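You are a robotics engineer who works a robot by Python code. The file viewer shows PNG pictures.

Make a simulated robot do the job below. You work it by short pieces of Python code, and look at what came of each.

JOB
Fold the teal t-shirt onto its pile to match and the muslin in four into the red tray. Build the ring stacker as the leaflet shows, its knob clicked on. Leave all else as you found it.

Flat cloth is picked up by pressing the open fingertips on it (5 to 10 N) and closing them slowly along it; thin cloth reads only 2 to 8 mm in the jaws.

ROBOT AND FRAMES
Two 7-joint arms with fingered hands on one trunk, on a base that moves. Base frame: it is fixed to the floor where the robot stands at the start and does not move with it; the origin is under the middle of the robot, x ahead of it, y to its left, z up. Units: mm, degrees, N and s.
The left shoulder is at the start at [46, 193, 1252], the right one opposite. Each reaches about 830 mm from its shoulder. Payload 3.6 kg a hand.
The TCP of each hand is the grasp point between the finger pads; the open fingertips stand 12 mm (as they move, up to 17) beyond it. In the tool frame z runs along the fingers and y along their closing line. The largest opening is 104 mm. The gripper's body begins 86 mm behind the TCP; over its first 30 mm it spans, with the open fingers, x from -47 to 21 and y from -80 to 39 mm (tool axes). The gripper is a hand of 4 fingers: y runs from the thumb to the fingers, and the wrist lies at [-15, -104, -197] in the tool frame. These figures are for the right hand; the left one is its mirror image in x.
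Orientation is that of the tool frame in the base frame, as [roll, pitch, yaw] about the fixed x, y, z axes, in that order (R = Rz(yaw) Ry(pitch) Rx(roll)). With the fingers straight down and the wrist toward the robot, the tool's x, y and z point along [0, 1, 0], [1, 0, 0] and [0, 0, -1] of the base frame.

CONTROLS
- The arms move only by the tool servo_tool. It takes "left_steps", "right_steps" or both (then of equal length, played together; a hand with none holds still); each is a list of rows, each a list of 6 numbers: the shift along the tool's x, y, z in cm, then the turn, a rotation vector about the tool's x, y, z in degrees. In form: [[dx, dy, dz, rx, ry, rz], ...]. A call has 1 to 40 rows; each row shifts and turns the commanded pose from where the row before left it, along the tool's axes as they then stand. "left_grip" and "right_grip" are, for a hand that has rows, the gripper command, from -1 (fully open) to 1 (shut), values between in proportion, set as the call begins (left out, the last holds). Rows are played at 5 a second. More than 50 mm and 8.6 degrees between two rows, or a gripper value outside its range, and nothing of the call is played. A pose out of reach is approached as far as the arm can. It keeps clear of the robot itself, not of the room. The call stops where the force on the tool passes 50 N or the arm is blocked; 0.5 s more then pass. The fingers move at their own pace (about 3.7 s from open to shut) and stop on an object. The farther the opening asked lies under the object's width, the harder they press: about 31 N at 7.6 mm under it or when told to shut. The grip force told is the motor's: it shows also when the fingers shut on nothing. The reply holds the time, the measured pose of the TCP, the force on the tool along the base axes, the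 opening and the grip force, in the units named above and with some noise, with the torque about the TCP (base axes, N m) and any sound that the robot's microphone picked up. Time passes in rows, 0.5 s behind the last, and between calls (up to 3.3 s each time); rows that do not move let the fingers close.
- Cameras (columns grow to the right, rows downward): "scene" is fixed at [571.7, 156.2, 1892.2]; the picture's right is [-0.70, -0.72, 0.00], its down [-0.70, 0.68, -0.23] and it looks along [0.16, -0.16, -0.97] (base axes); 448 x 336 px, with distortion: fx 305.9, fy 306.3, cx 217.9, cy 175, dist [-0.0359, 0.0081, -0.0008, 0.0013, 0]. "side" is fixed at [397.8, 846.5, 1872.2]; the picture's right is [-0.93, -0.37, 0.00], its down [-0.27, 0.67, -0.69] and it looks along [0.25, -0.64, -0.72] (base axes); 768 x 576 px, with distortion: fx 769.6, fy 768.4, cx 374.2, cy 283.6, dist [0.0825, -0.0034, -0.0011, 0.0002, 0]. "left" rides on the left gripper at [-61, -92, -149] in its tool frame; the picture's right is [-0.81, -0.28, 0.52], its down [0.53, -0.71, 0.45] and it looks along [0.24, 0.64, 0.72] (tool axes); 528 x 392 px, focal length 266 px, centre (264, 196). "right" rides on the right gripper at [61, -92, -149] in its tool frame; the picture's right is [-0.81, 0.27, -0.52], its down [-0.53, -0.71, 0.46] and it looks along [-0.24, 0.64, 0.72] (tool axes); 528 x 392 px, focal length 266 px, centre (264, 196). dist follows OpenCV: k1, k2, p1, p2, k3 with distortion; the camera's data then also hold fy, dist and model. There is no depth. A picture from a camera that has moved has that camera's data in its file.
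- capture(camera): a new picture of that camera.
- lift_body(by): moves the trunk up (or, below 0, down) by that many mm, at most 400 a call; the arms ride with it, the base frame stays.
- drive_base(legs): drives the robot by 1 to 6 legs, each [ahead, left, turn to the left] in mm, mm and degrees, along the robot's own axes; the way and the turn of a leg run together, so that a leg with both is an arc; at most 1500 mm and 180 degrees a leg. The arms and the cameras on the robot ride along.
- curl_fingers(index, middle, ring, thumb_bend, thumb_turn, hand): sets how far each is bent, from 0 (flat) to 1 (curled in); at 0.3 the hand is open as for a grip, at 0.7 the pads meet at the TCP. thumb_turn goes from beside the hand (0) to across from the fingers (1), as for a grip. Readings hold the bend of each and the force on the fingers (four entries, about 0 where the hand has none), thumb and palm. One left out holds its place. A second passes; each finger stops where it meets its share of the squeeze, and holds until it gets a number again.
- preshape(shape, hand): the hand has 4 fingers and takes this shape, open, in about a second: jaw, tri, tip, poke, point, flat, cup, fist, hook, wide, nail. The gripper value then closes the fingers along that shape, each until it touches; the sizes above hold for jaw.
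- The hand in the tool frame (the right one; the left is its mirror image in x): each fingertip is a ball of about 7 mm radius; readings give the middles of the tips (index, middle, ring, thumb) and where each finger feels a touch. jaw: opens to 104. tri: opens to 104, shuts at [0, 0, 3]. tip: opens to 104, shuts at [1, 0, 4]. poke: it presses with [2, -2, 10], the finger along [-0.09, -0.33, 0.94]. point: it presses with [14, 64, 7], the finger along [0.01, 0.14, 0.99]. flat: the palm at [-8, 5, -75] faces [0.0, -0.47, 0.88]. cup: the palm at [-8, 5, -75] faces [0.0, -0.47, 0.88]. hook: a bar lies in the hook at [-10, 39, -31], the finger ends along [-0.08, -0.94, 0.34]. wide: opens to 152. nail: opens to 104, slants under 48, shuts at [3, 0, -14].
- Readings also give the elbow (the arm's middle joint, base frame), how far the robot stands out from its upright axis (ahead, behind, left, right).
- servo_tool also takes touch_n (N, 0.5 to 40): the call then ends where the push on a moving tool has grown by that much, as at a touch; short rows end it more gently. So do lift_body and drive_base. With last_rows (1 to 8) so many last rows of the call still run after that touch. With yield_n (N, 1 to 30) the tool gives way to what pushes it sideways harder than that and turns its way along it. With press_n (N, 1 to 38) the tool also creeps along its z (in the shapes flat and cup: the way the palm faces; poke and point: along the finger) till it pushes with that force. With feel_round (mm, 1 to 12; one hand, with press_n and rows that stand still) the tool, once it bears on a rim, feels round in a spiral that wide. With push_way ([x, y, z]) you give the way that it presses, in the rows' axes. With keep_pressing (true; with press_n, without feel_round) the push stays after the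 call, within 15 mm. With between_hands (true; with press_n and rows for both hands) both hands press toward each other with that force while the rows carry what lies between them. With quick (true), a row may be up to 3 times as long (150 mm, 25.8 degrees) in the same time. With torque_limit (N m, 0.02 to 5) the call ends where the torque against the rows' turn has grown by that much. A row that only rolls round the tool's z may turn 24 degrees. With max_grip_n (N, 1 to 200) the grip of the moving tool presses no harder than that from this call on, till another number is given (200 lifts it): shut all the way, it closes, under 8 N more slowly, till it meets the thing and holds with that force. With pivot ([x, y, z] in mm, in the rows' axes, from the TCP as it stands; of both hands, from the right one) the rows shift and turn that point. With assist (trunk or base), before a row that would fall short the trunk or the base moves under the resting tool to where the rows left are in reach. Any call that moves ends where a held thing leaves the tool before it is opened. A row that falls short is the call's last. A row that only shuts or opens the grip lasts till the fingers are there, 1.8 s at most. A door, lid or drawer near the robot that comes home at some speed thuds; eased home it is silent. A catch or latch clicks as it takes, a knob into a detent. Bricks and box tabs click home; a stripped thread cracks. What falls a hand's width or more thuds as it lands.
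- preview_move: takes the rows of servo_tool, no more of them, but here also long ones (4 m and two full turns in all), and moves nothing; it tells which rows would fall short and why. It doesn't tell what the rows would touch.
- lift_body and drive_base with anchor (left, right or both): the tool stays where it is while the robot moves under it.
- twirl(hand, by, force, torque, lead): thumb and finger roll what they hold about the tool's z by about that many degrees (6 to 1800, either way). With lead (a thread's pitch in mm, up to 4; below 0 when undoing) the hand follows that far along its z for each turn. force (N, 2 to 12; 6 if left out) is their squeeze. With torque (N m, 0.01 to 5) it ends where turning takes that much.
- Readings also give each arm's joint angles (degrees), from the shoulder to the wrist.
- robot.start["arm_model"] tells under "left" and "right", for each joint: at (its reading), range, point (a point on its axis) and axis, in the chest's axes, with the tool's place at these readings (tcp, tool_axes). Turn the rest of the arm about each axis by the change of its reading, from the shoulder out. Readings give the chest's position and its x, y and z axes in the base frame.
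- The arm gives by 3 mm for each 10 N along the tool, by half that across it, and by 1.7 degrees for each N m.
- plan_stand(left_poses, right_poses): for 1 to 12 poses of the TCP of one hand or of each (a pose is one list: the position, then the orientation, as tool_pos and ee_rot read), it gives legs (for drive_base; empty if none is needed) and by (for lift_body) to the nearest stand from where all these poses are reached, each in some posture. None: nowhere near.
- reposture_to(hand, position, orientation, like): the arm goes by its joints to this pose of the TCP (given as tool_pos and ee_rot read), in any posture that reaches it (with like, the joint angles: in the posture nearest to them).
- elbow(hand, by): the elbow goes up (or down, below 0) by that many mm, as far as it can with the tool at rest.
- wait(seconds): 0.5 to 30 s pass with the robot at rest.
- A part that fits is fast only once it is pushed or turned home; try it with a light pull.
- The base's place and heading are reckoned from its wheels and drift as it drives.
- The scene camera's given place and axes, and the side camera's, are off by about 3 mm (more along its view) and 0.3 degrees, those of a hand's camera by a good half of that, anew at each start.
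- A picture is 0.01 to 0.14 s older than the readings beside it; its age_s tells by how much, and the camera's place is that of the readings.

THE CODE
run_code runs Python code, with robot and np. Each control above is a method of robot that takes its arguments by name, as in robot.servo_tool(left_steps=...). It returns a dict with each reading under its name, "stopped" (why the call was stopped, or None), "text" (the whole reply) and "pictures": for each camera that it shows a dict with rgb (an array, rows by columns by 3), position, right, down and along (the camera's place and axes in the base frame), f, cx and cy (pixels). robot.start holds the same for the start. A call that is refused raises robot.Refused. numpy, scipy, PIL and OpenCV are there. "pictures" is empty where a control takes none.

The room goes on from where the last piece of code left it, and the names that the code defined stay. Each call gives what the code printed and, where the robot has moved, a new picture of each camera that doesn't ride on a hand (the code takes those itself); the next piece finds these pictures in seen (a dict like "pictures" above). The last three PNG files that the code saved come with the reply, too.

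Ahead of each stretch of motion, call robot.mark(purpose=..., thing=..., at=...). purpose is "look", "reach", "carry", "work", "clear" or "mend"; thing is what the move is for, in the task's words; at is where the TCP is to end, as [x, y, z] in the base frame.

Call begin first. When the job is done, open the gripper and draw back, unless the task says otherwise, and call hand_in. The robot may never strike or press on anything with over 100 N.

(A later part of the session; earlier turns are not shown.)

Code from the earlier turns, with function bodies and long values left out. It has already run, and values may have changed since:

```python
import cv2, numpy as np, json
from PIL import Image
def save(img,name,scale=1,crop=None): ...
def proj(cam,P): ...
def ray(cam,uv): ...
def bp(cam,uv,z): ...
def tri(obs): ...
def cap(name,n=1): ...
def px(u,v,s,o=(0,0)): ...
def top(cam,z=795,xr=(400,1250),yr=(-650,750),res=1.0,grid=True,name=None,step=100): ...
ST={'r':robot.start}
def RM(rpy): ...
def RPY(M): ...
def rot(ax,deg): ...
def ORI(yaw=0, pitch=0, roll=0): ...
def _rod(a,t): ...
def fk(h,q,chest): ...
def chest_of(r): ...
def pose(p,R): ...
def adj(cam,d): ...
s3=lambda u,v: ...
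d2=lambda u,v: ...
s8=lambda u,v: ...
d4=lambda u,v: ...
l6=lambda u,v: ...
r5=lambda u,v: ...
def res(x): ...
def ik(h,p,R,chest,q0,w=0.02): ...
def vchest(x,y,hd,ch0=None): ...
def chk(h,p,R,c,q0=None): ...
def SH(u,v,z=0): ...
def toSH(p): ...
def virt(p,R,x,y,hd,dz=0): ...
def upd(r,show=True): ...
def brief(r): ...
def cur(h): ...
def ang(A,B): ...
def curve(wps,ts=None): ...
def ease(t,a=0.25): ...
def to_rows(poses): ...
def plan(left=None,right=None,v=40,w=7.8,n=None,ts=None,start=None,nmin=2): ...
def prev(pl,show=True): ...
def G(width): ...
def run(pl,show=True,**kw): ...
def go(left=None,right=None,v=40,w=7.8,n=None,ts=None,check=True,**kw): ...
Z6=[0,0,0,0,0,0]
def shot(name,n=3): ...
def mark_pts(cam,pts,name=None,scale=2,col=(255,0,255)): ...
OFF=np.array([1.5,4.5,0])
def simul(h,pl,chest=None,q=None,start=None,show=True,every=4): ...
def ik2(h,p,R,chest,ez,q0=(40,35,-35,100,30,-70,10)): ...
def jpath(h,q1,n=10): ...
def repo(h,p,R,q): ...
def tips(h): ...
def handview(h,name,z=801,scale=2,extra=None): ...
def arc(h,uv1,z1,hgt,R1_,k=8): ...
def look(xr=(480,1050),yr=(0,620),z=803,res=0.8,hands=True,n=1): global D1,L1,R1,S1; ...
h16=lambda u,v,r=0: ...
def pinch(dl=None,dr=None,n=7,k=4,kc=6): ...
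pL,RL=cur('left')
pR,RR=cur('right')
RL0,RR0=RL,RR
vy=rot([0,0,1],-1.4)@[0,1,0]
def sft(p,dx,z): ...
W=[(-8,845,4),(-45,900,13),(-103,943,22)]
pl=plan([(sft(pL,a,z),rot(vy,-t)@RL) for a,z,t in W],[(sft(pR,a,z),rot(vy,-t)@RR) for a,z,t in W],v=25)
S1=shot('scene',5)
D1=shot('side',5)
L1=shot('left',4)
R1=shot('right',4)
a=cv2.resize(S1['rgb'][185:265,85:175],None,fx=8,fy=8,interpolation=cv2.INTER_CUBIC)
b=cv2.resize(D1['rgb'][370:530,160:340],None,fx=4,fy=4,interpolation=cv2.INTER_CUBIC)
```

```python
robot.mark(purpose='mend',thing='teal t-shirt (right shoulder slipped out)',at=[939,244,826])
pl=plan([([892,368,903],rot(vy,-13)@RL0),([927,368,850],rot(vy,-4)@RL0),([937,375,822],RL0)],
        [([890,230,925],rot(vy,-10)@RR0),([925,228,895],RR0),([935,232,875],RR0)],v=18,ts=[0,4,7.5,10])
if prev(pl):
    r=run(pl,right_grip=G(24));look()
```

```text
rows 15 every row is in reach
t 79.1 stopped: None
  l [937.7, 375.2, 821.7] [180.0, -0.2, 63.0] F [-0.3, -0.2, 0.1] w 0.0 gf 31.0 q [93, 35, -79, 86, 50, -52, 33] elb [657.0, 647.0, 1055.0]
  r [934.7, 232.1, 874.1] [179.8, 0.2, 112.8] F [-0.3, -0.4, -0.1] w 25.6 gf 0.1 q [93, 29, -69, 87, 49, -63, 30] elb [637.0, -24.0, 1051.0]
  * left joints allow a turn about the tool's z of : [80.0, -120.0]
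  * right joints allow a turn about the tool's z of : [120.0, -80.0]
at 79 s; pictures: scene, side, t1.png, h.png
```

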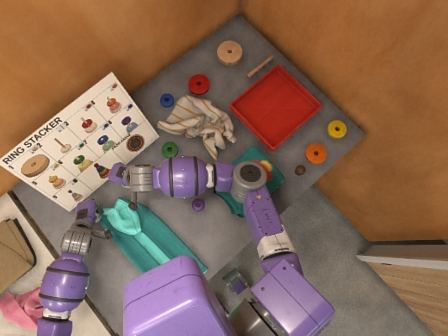

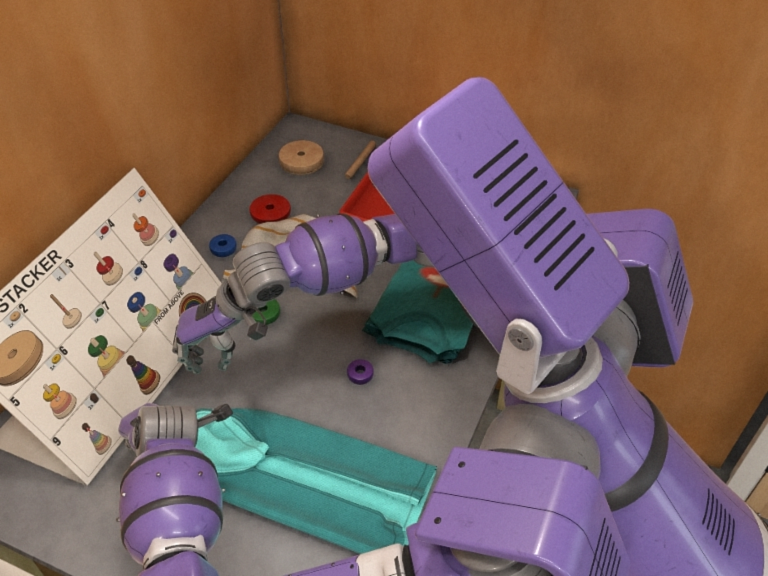

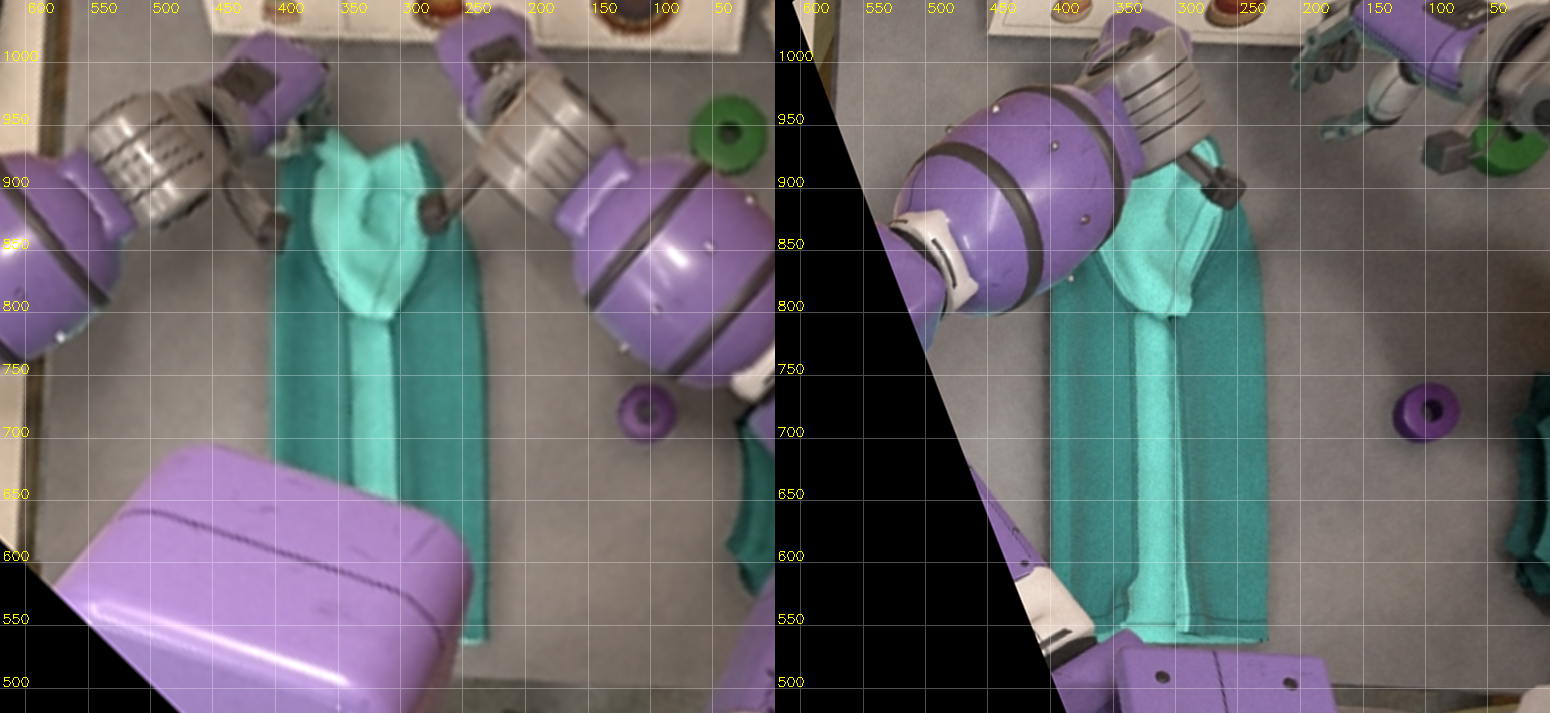

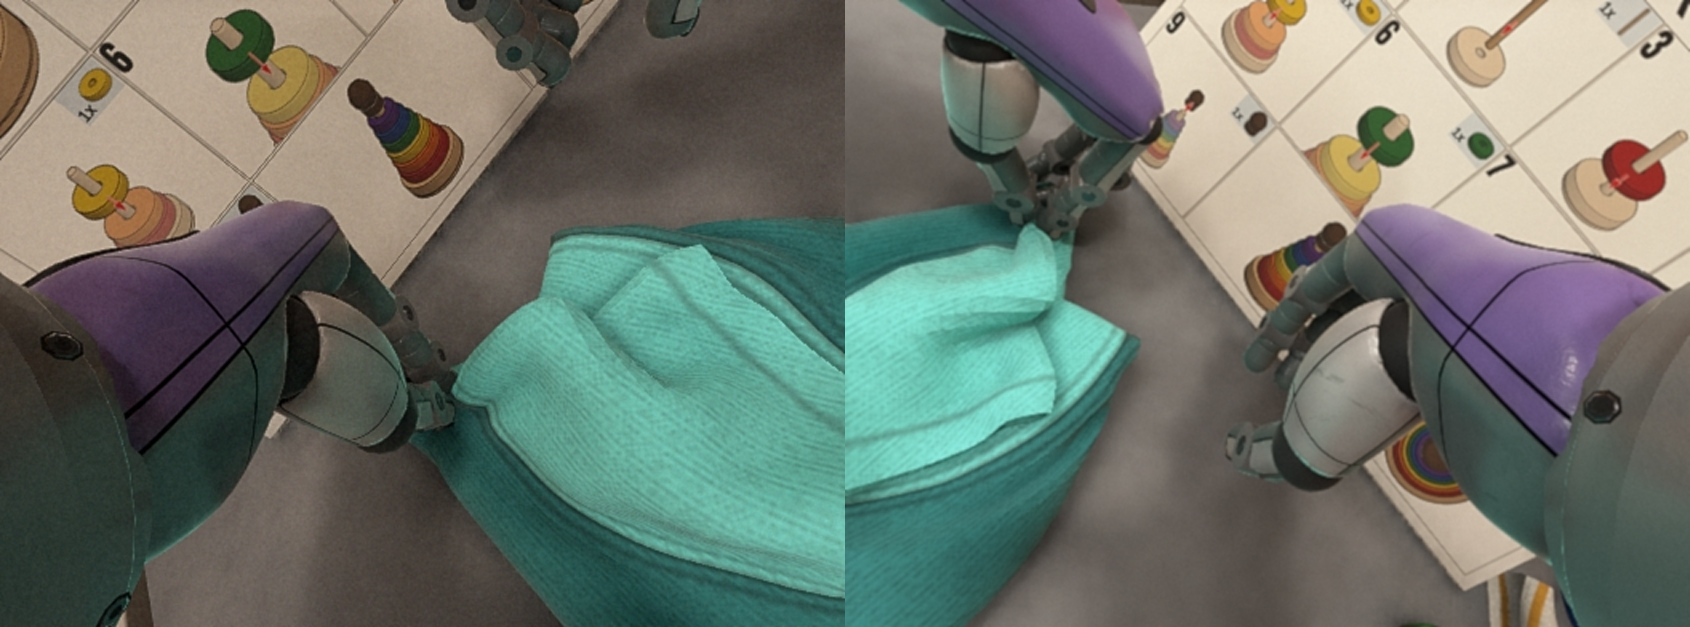

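```python
Rg=(np.array([912,286,828])+OFF,ORI(35))
r=go(right=[(Rg[0]+[4,-12,22],Rg[1]),Rg],v=25,right_grip=G(24))
R1=handview('right','r.png',806);L1=shot('left');mark_pts(L1,{n:[t[0],t[1],806] for n,t in zip('imrt',tips('right'))},'l.png');
```

```text
t 80.6 stopped: None
  l [937.7, 375.2, 821.9] [179.9, -0.2, 63.0] F [-0.2, -0.1, 0.3] w 0.0 gf 31.1 q [94, 35, -79, 86, 50, -52, 34] elb [657.0, 647.0, 1055.0]
  r [913.8, 290.4, 827.8] [179.9, 0.1, 124.9] F [0.0, 0.2, 0.2] w 25.6 gf 0.0 q [90, 24, -73, 84, 51, -56, 22] elb [642.0, 4.0, 1031.0]
  * right joints allow a turn about the tool's z of : [50.0, -70.0]
at 81 s; pictures: scene, side, r.png, l.png
```

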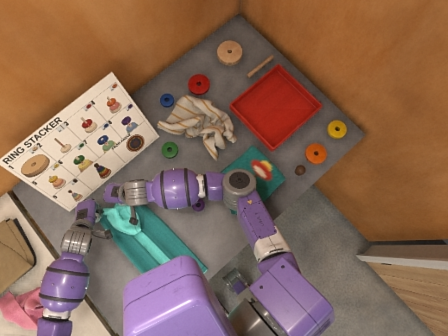

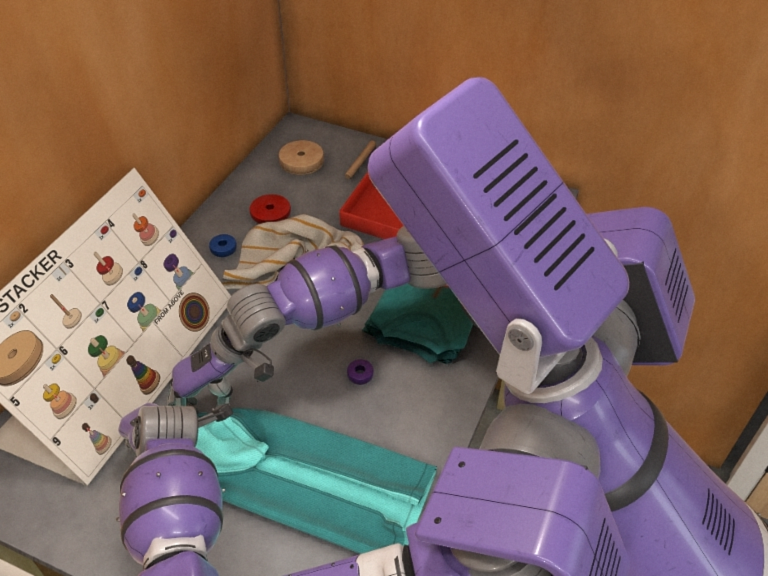

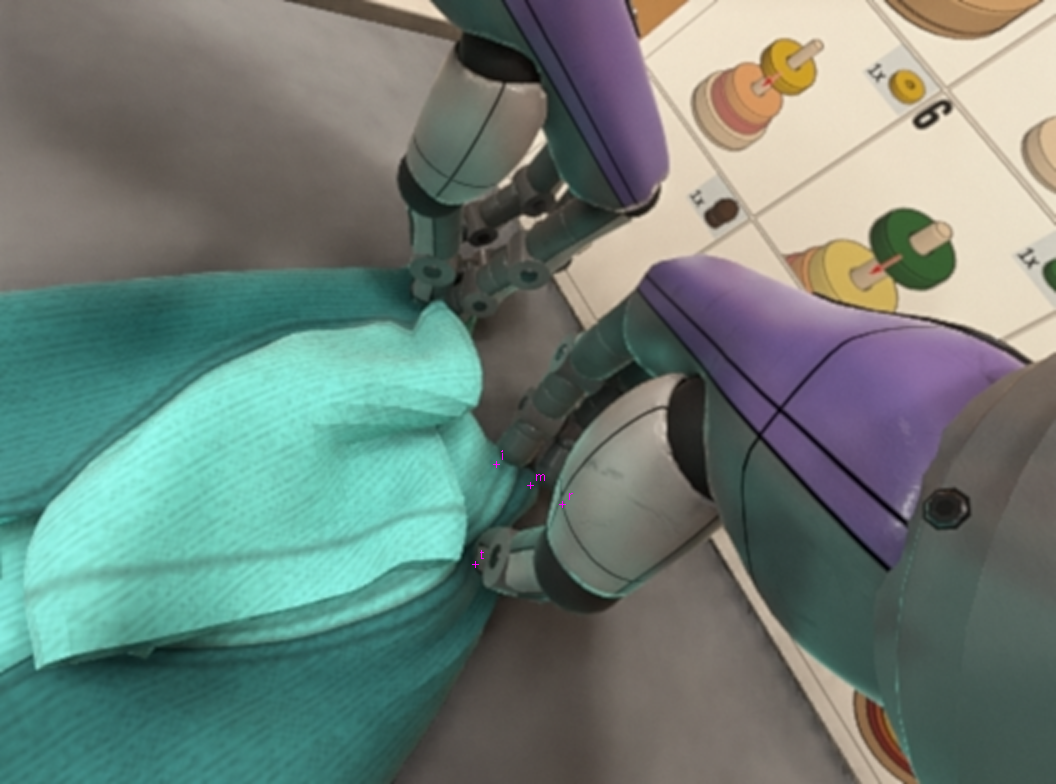

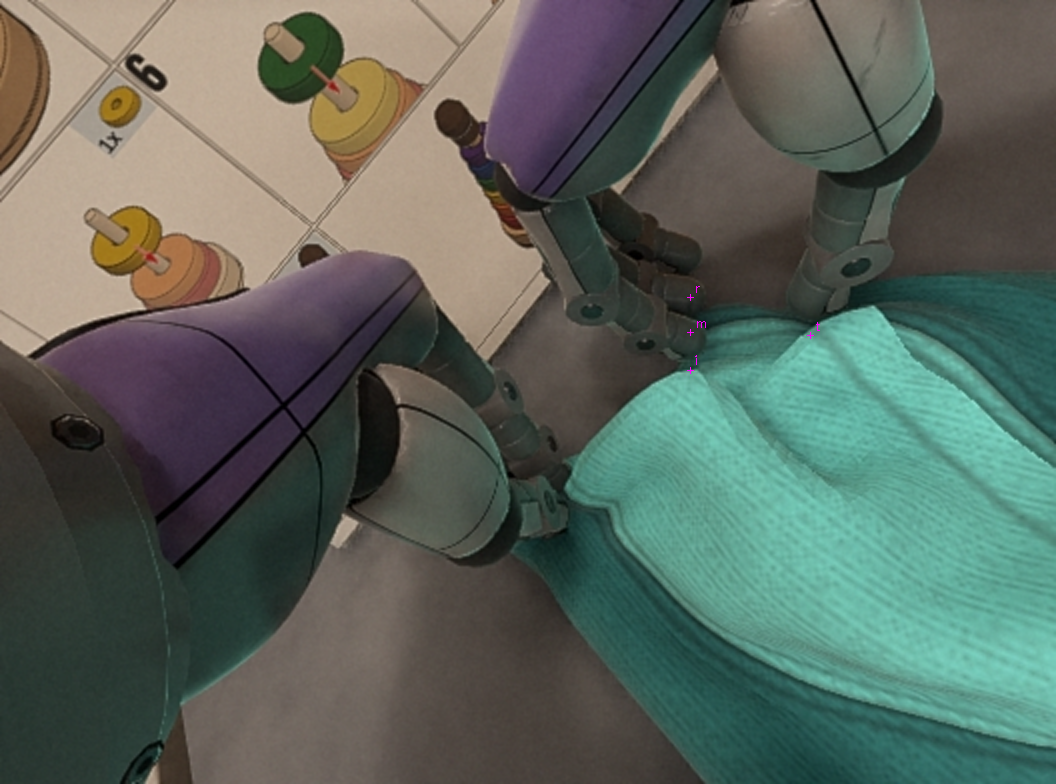

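```python
r=upd(robot.servo_tool(right_steps=[[0.4,-0.3,0.1,0,0,0],[0,0,0.7,0,0,0]]+[Z6]*5,press_n=7,max_grip_n=18))
r=upd(robot.servo_tool(right_steps=[Z6]*7,right_grip=1,press_n=7))
print(r['right_fingertips'])
look()
```

```text
t 82.5 stopped: None
  l [937.3, 375.5, 822.2] [179.9, -0.2, 63.0] F [-0.1, 0.4, 0.0] w 0.0 gf 30.7 q [93, 35, -79, 86, 50, -52, 34] elb [657.0, 648.0, 1055.0]
  r [909.7, 292.5, 814.3] [179.8, 0.1, 124.9] F [-0.1, 0.2, 5.7] w 20.5 gf 1.9 q [88, 24, -73, 84, 49, -55, 22] elb [638.0, 6.0, 1023.0]
  * left_mean force : [-0.18, 0.13, 0.16]
  * right_mean force : [-0.89, -0.51, 5.87]
  * right joints allow a turn about the tool's z of : [50.0, -70.0]
t 84.6 stopped: None
  l [937.1, 375.3, 822.3] [179.9, -0.2, 63.0] F [-0.3, 0.3, 0.2] w 0.0 gf 31.6 q [93, 35, -79, 86, 50, -52, 34] elb [657.0, 647.0, 1055.0]
  r [910.1, 292.4, 814.5] [179.6, 0.1, 124.9] F [0.0, -0.5, 7.4] w 6.3 gf 17.9 q [88, 24, -73, 84, 49, -55, 22] elb [638.0, 6.0, 1023.0]
  * left_mean force : [-0.1, 0.16, 0.1]
  * right_mean force : [-0.27, -0.31, 6.93]
  * right joints allow a turn about the tool's z of : [50.0, -70.0]
[[6.0, 9.1, 3.1], [-11.7, 10.0, 3.5], [-26.7, 5.4, 0.6], [1.4, -7.0, 1.0]]
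at 85 s; pictures: scene, side, t1.png, h.png
```

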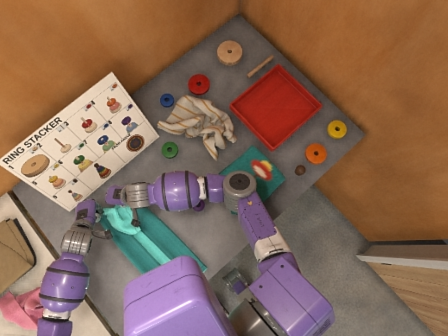

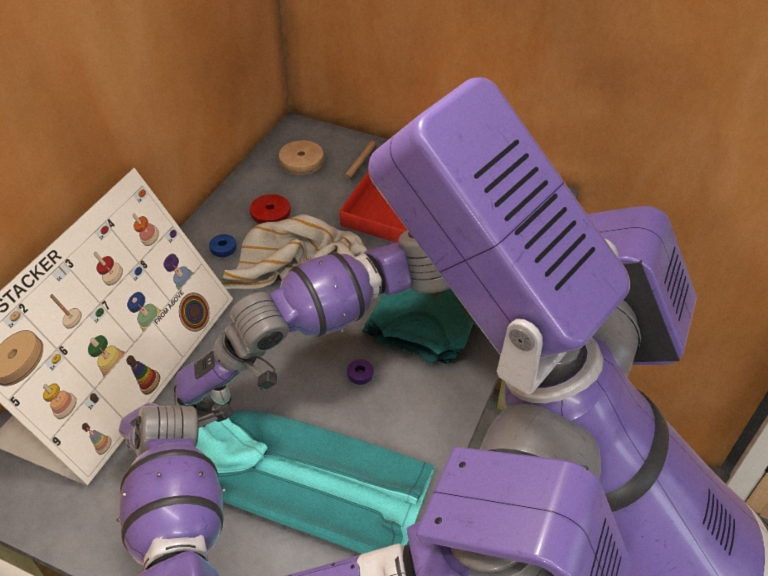

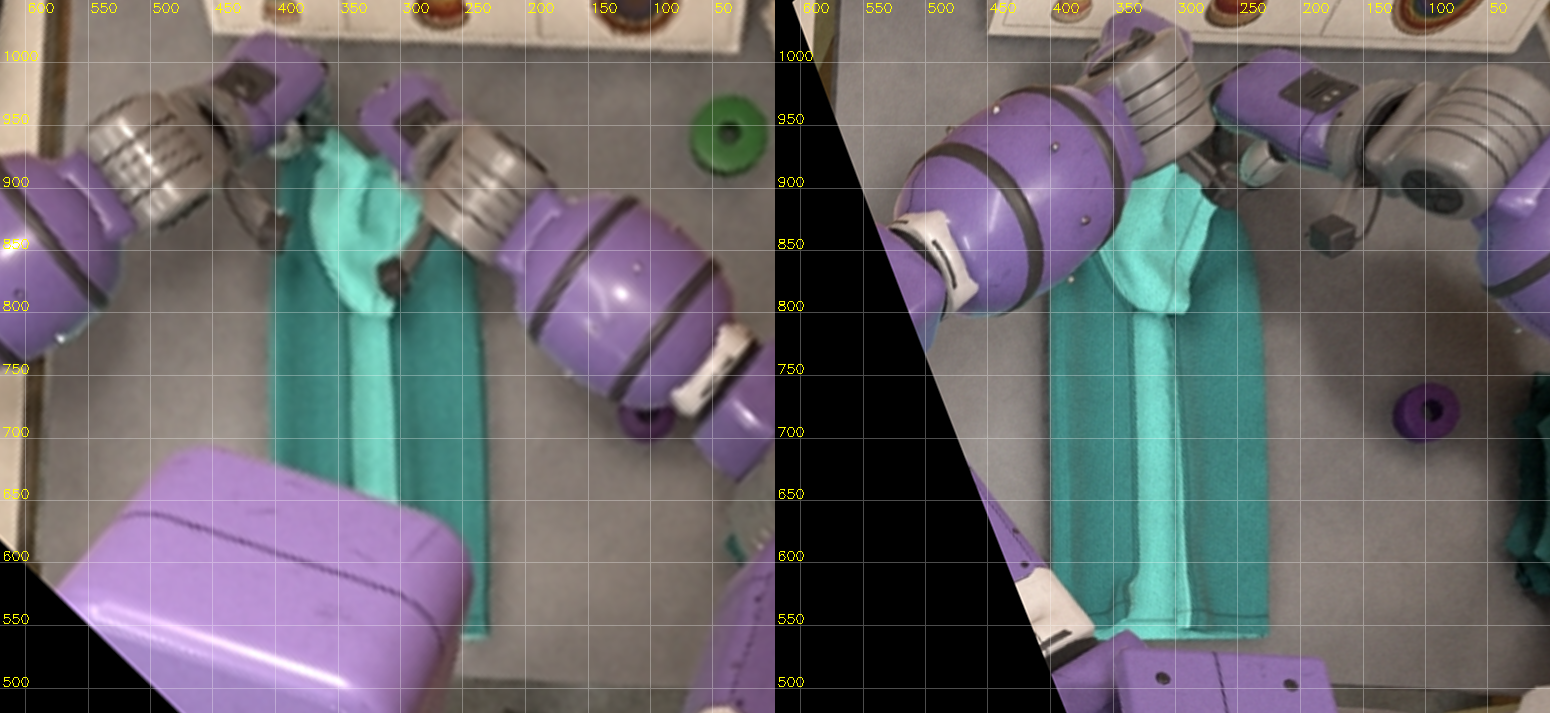

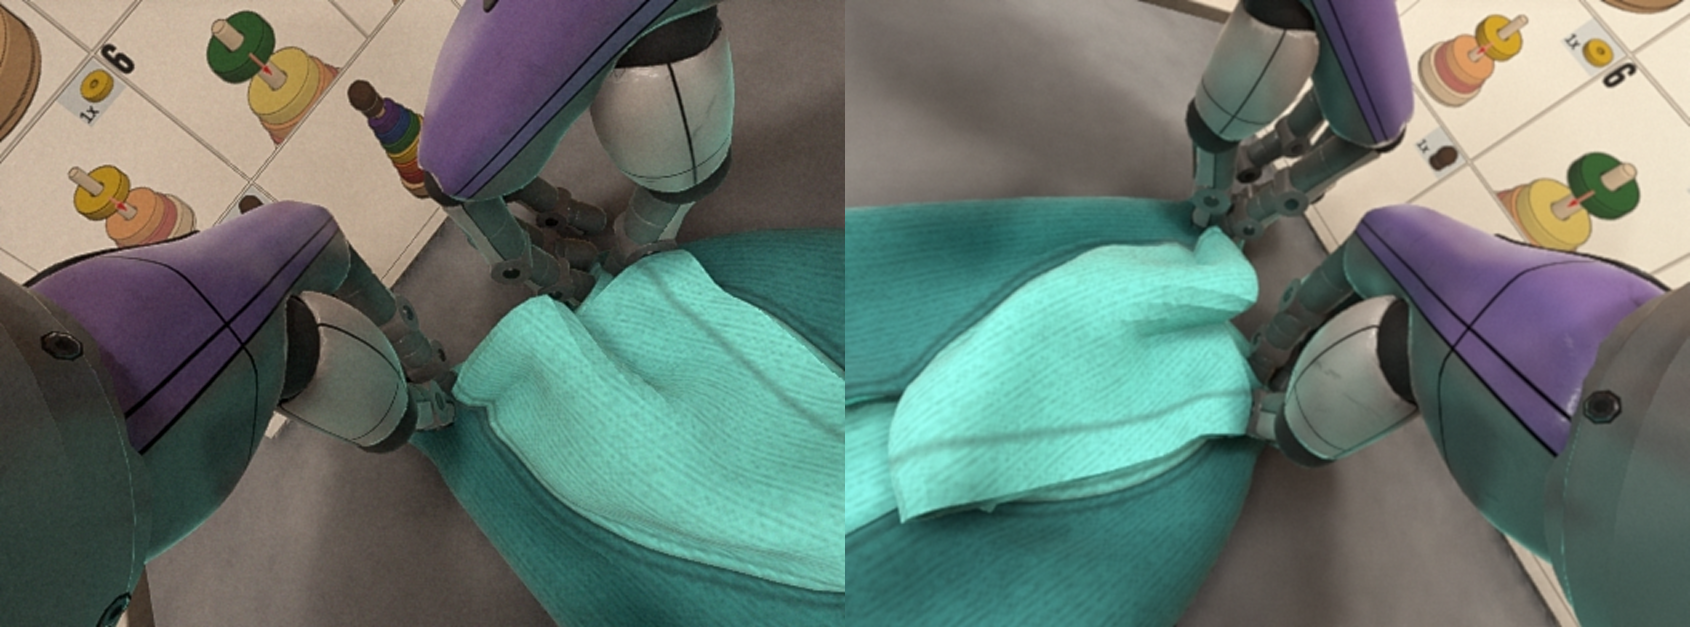

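```python
pL,RL=cur('left');pR,RR=cur('right');RL0,RR0=RL,RR
pl=plan([([930,376,848],rot(vy,-4)@RL),([895,378,900],rot(vy,-13)@RL),([838,380,940],rot(vy,-22)@RL)],
        [([906,286,842],rot(vy,-4)@RR),([877,277,886],rot(vy,-13)@RR),([830,274,920],rot(vy,-22)@RR)],v=22,ts=[0,3,8,13])
if prev(pl):
    robot.mark(purpose='work',thing='teal t-shirt (fold collar to hem)',at=[615,280,828])
    r=run(pl);look()
```

```text
rows 11 every row is in reach
t 87.3 stopped: None
  l [838.8, 380.7, 940.4] [160.0, -9.5, 64.7] F [-0.4, -1.7, -0.5] w 0.0 gf 30.6 q [91, 52, -75, 132, 21, -69, 57] elb [607.0, 720.0, 1069.0]
  r [830.0, 273.1, 916.2] [161.8, 12.9, 122.9] F [0.2, -0.3, -0.2] w 0.4 gf 17.7 q [84, 39, -71, 126, 20, -68, 42] elb [593.0, -68.0, 1024.0]
  * left joints allow a turn about the tool's z of : [240.0, -50.0]
  * right joints allow a turn about the tool's z of : [70.0, -210.0]
at 89 s; pictures: scene, side, t1.png, h.png
```

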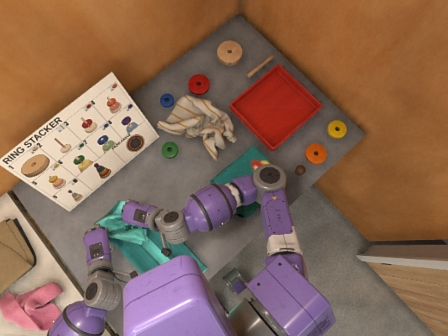

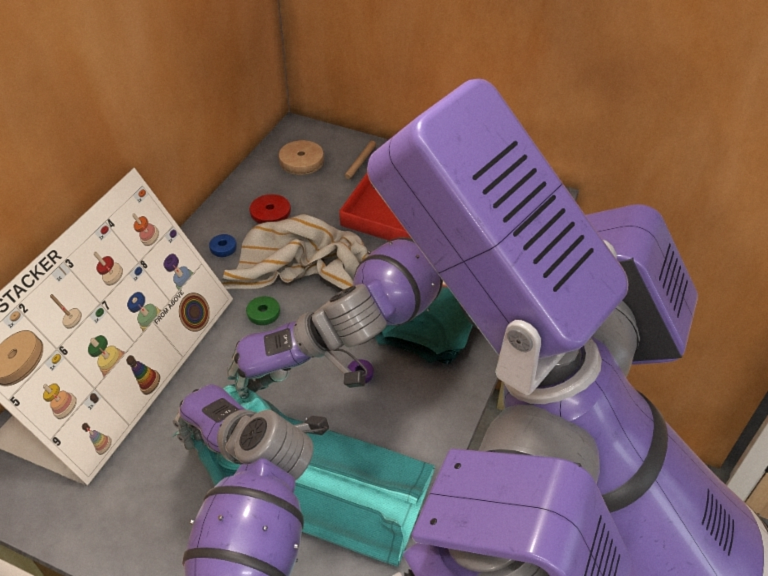

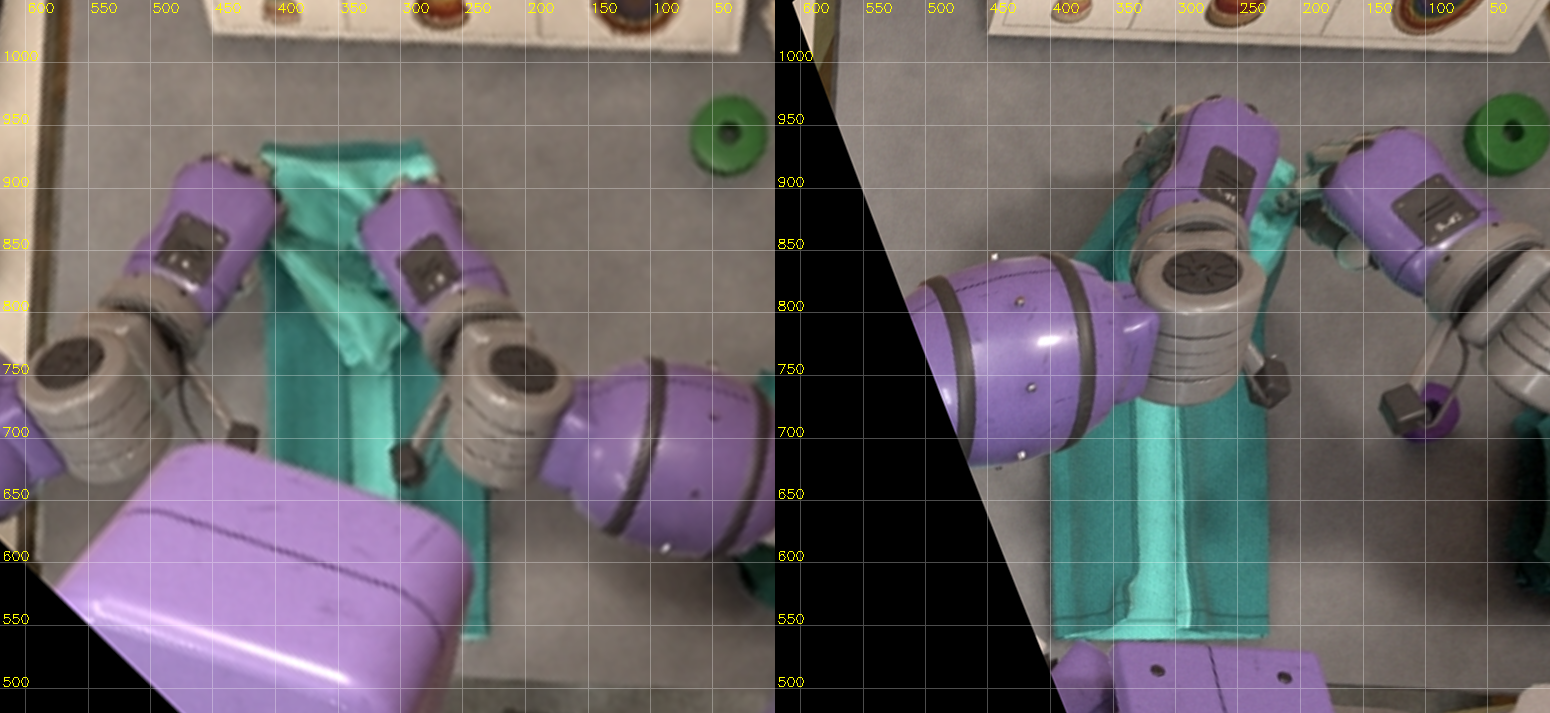

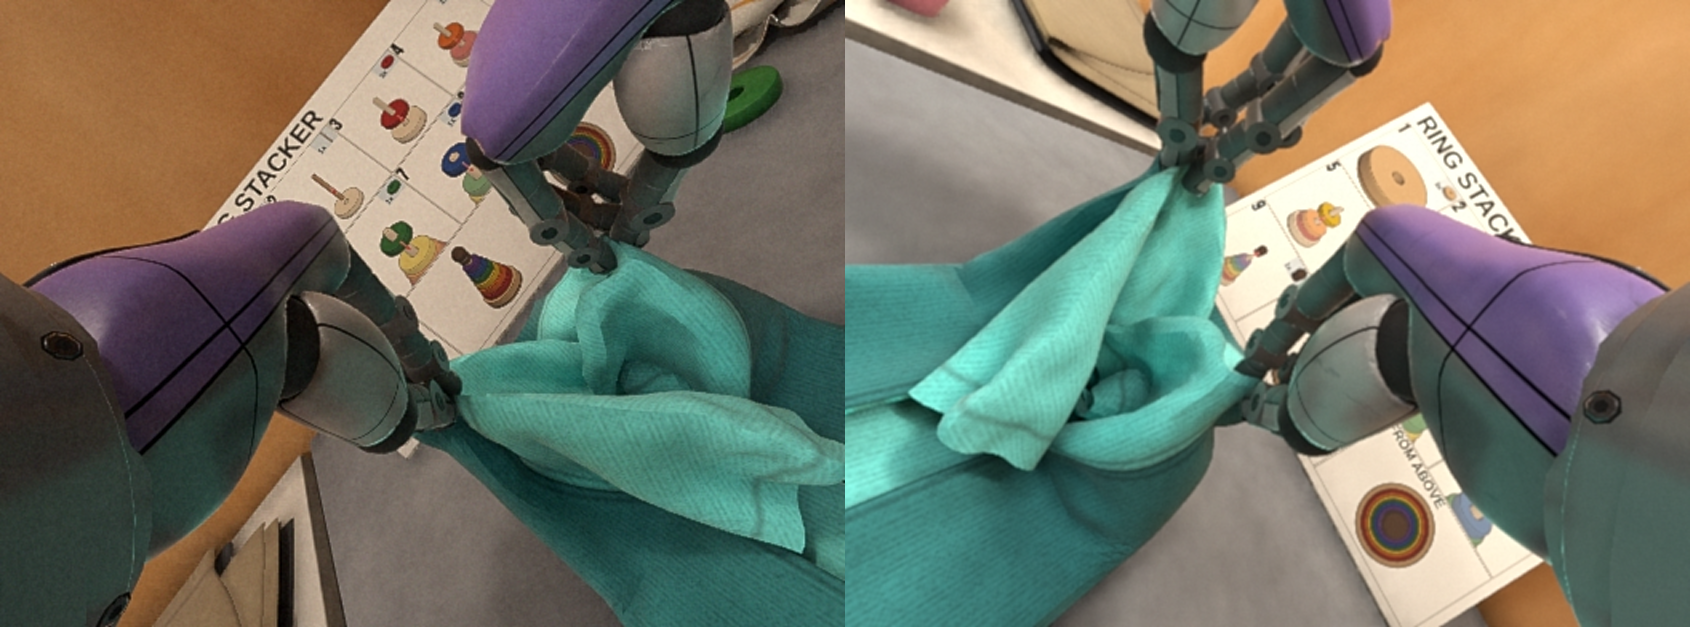

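```python
robot.mark(purpose='mend',thing='teal t-shirt (lay the collar flat)',at=[918,270,826])
pl=plan([([900,378,912],rot(vy,-28)@RL0),([942,376,868],rot(vy,-30)@RL0),([943,376,842],rot(vy,-24)@RL0),([938,376,823],rot(vy,-10)@RL0)],
        [([888,269,903],rot(vy,-28)@RR0),([926,265,868],rot(vy,-30)@RR0),([926,268,844],rot(vy,-24)@RR0),([919,272,826],rot(vy,-10)@RR0)],v=16,ts=[0,6,11,14,17])
if prev(pl):
    r=run(pl);look()
```

```text
rows 20 every row is in reach
t 93.7 stopped: None
  l [937.9, 375.1, 822.7] [170.9, -4.5, 63.0] F [-0.8, -0.6, 0.0] w 0.0 gf 30.9 q [93, 39, -84, 94, 34, -47, 46] elb [647.0, 664.0, 1054.0]
  r [918.4, 272.3, 826.1] [171.5, 6.0, 124.4] F [0.2, -0.1, 0.1] w 0.0 gf 18.2 q [88, 30, -76, 92, 38, -50, 29] elb [625.0, -23.0, 1024.0]
  * left joints allow a turn about the tool's z of : [30.0, -150.0]
  * right joints allow a turn about the tool's z of : [60.0, -90.0]
at 94 s; pictures: scene, side, t1.png, h.png
```

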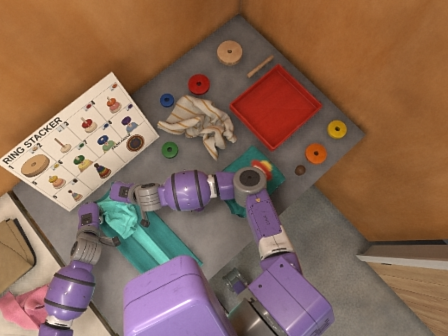

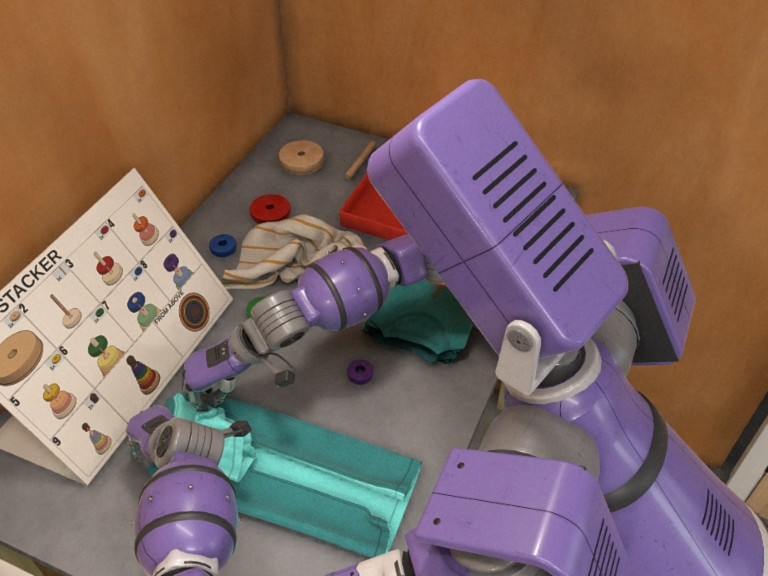

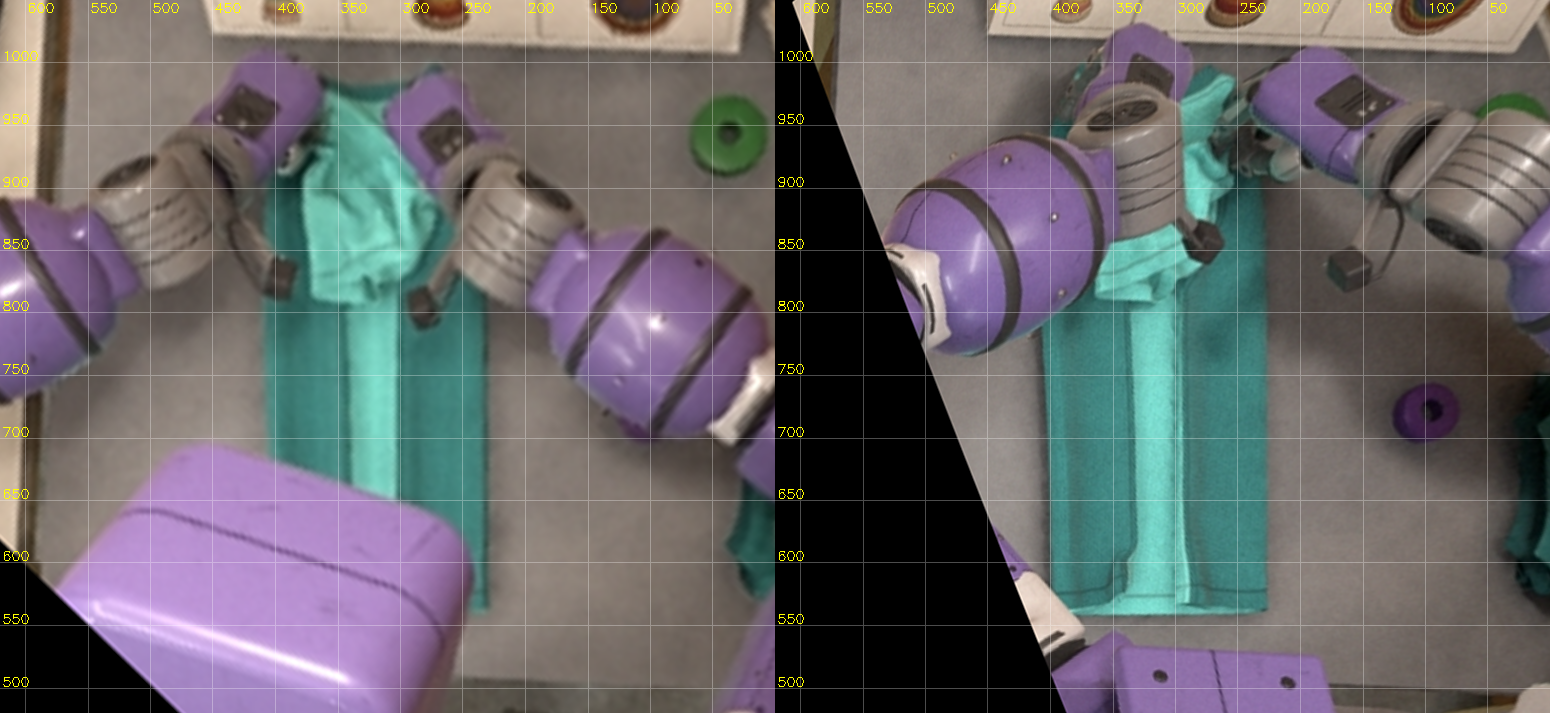

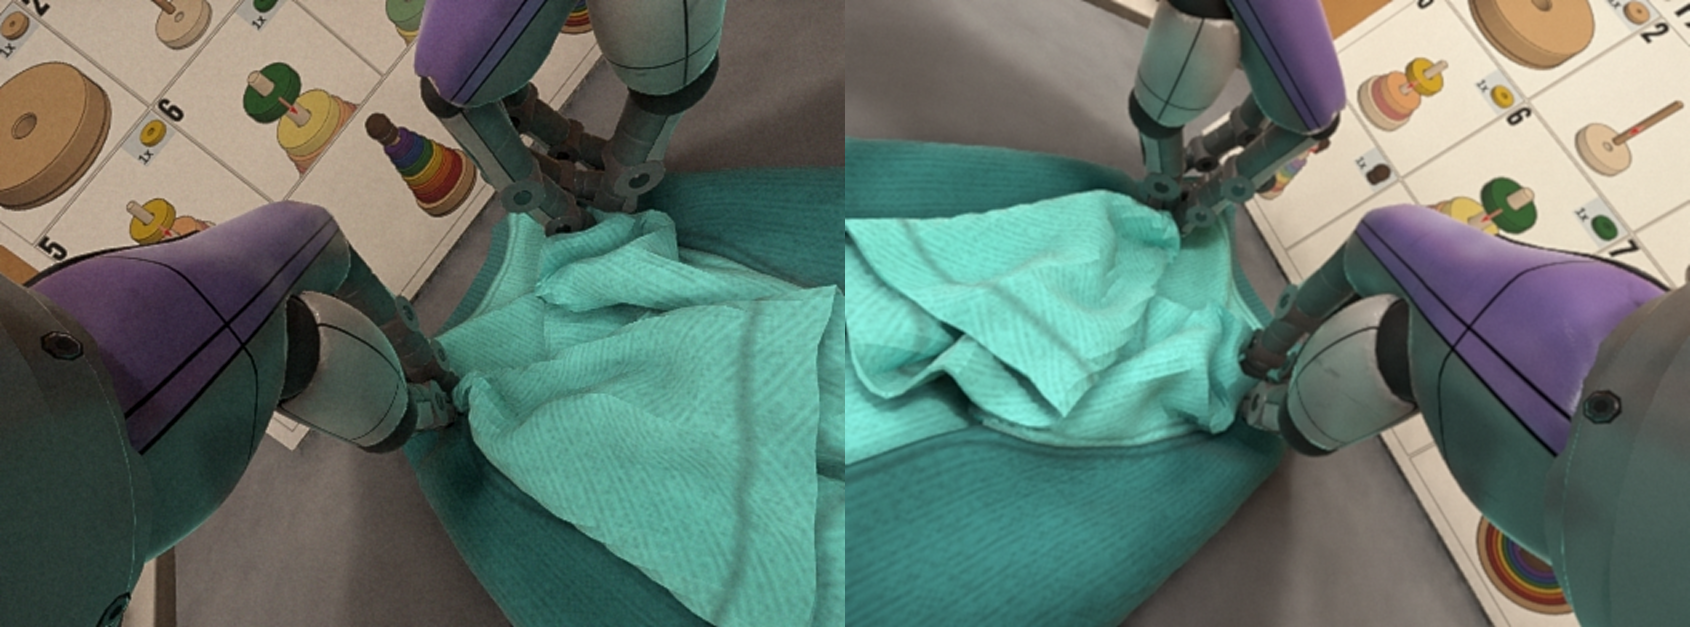

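```python
r=go(right=[([918,271,830],rot(vy,-8)@RR0),([922,262,850],rot(vy,-3)@RR0),([935,235,868],ORI(28))],ts=[0,3,6,10],n=11,right_grip=G(22))
look(xr=(750,1030),yr=(170,470),res=0.4)
Image.fromarray(np.hstack([top(c,z=804,xr=(750,1030),yr=(170,470),res=0.4,step=50) for c in (L1,R1)])).save('t2.png')
```

```text
t 96.2 stopped: None
  l [937.9, 375.2, 822.9] [170.9, -4.5, 63.0] F [-0.1, -0.3, 0.1] w 0.0 gf 31.1 q [93, 39, -84, 94, 34, -47, 46] elb [647.0, 664.0, 1055.0]
  r [935.7, 234.8, 867.6] [-179.8, 0.1, 118.2] F [-0.2, 0.1, -0.1] w 22.5 gf 0.1 q [96, 30, -74, 85, 56, -58, 24] elb [641.0, -26.0, 1063.0]
  * right joints allow a turn about the tool's z of : [120.0, -70.0]
at 96 s; pictures: scene, side, t1.png, h.png, t2.png
```

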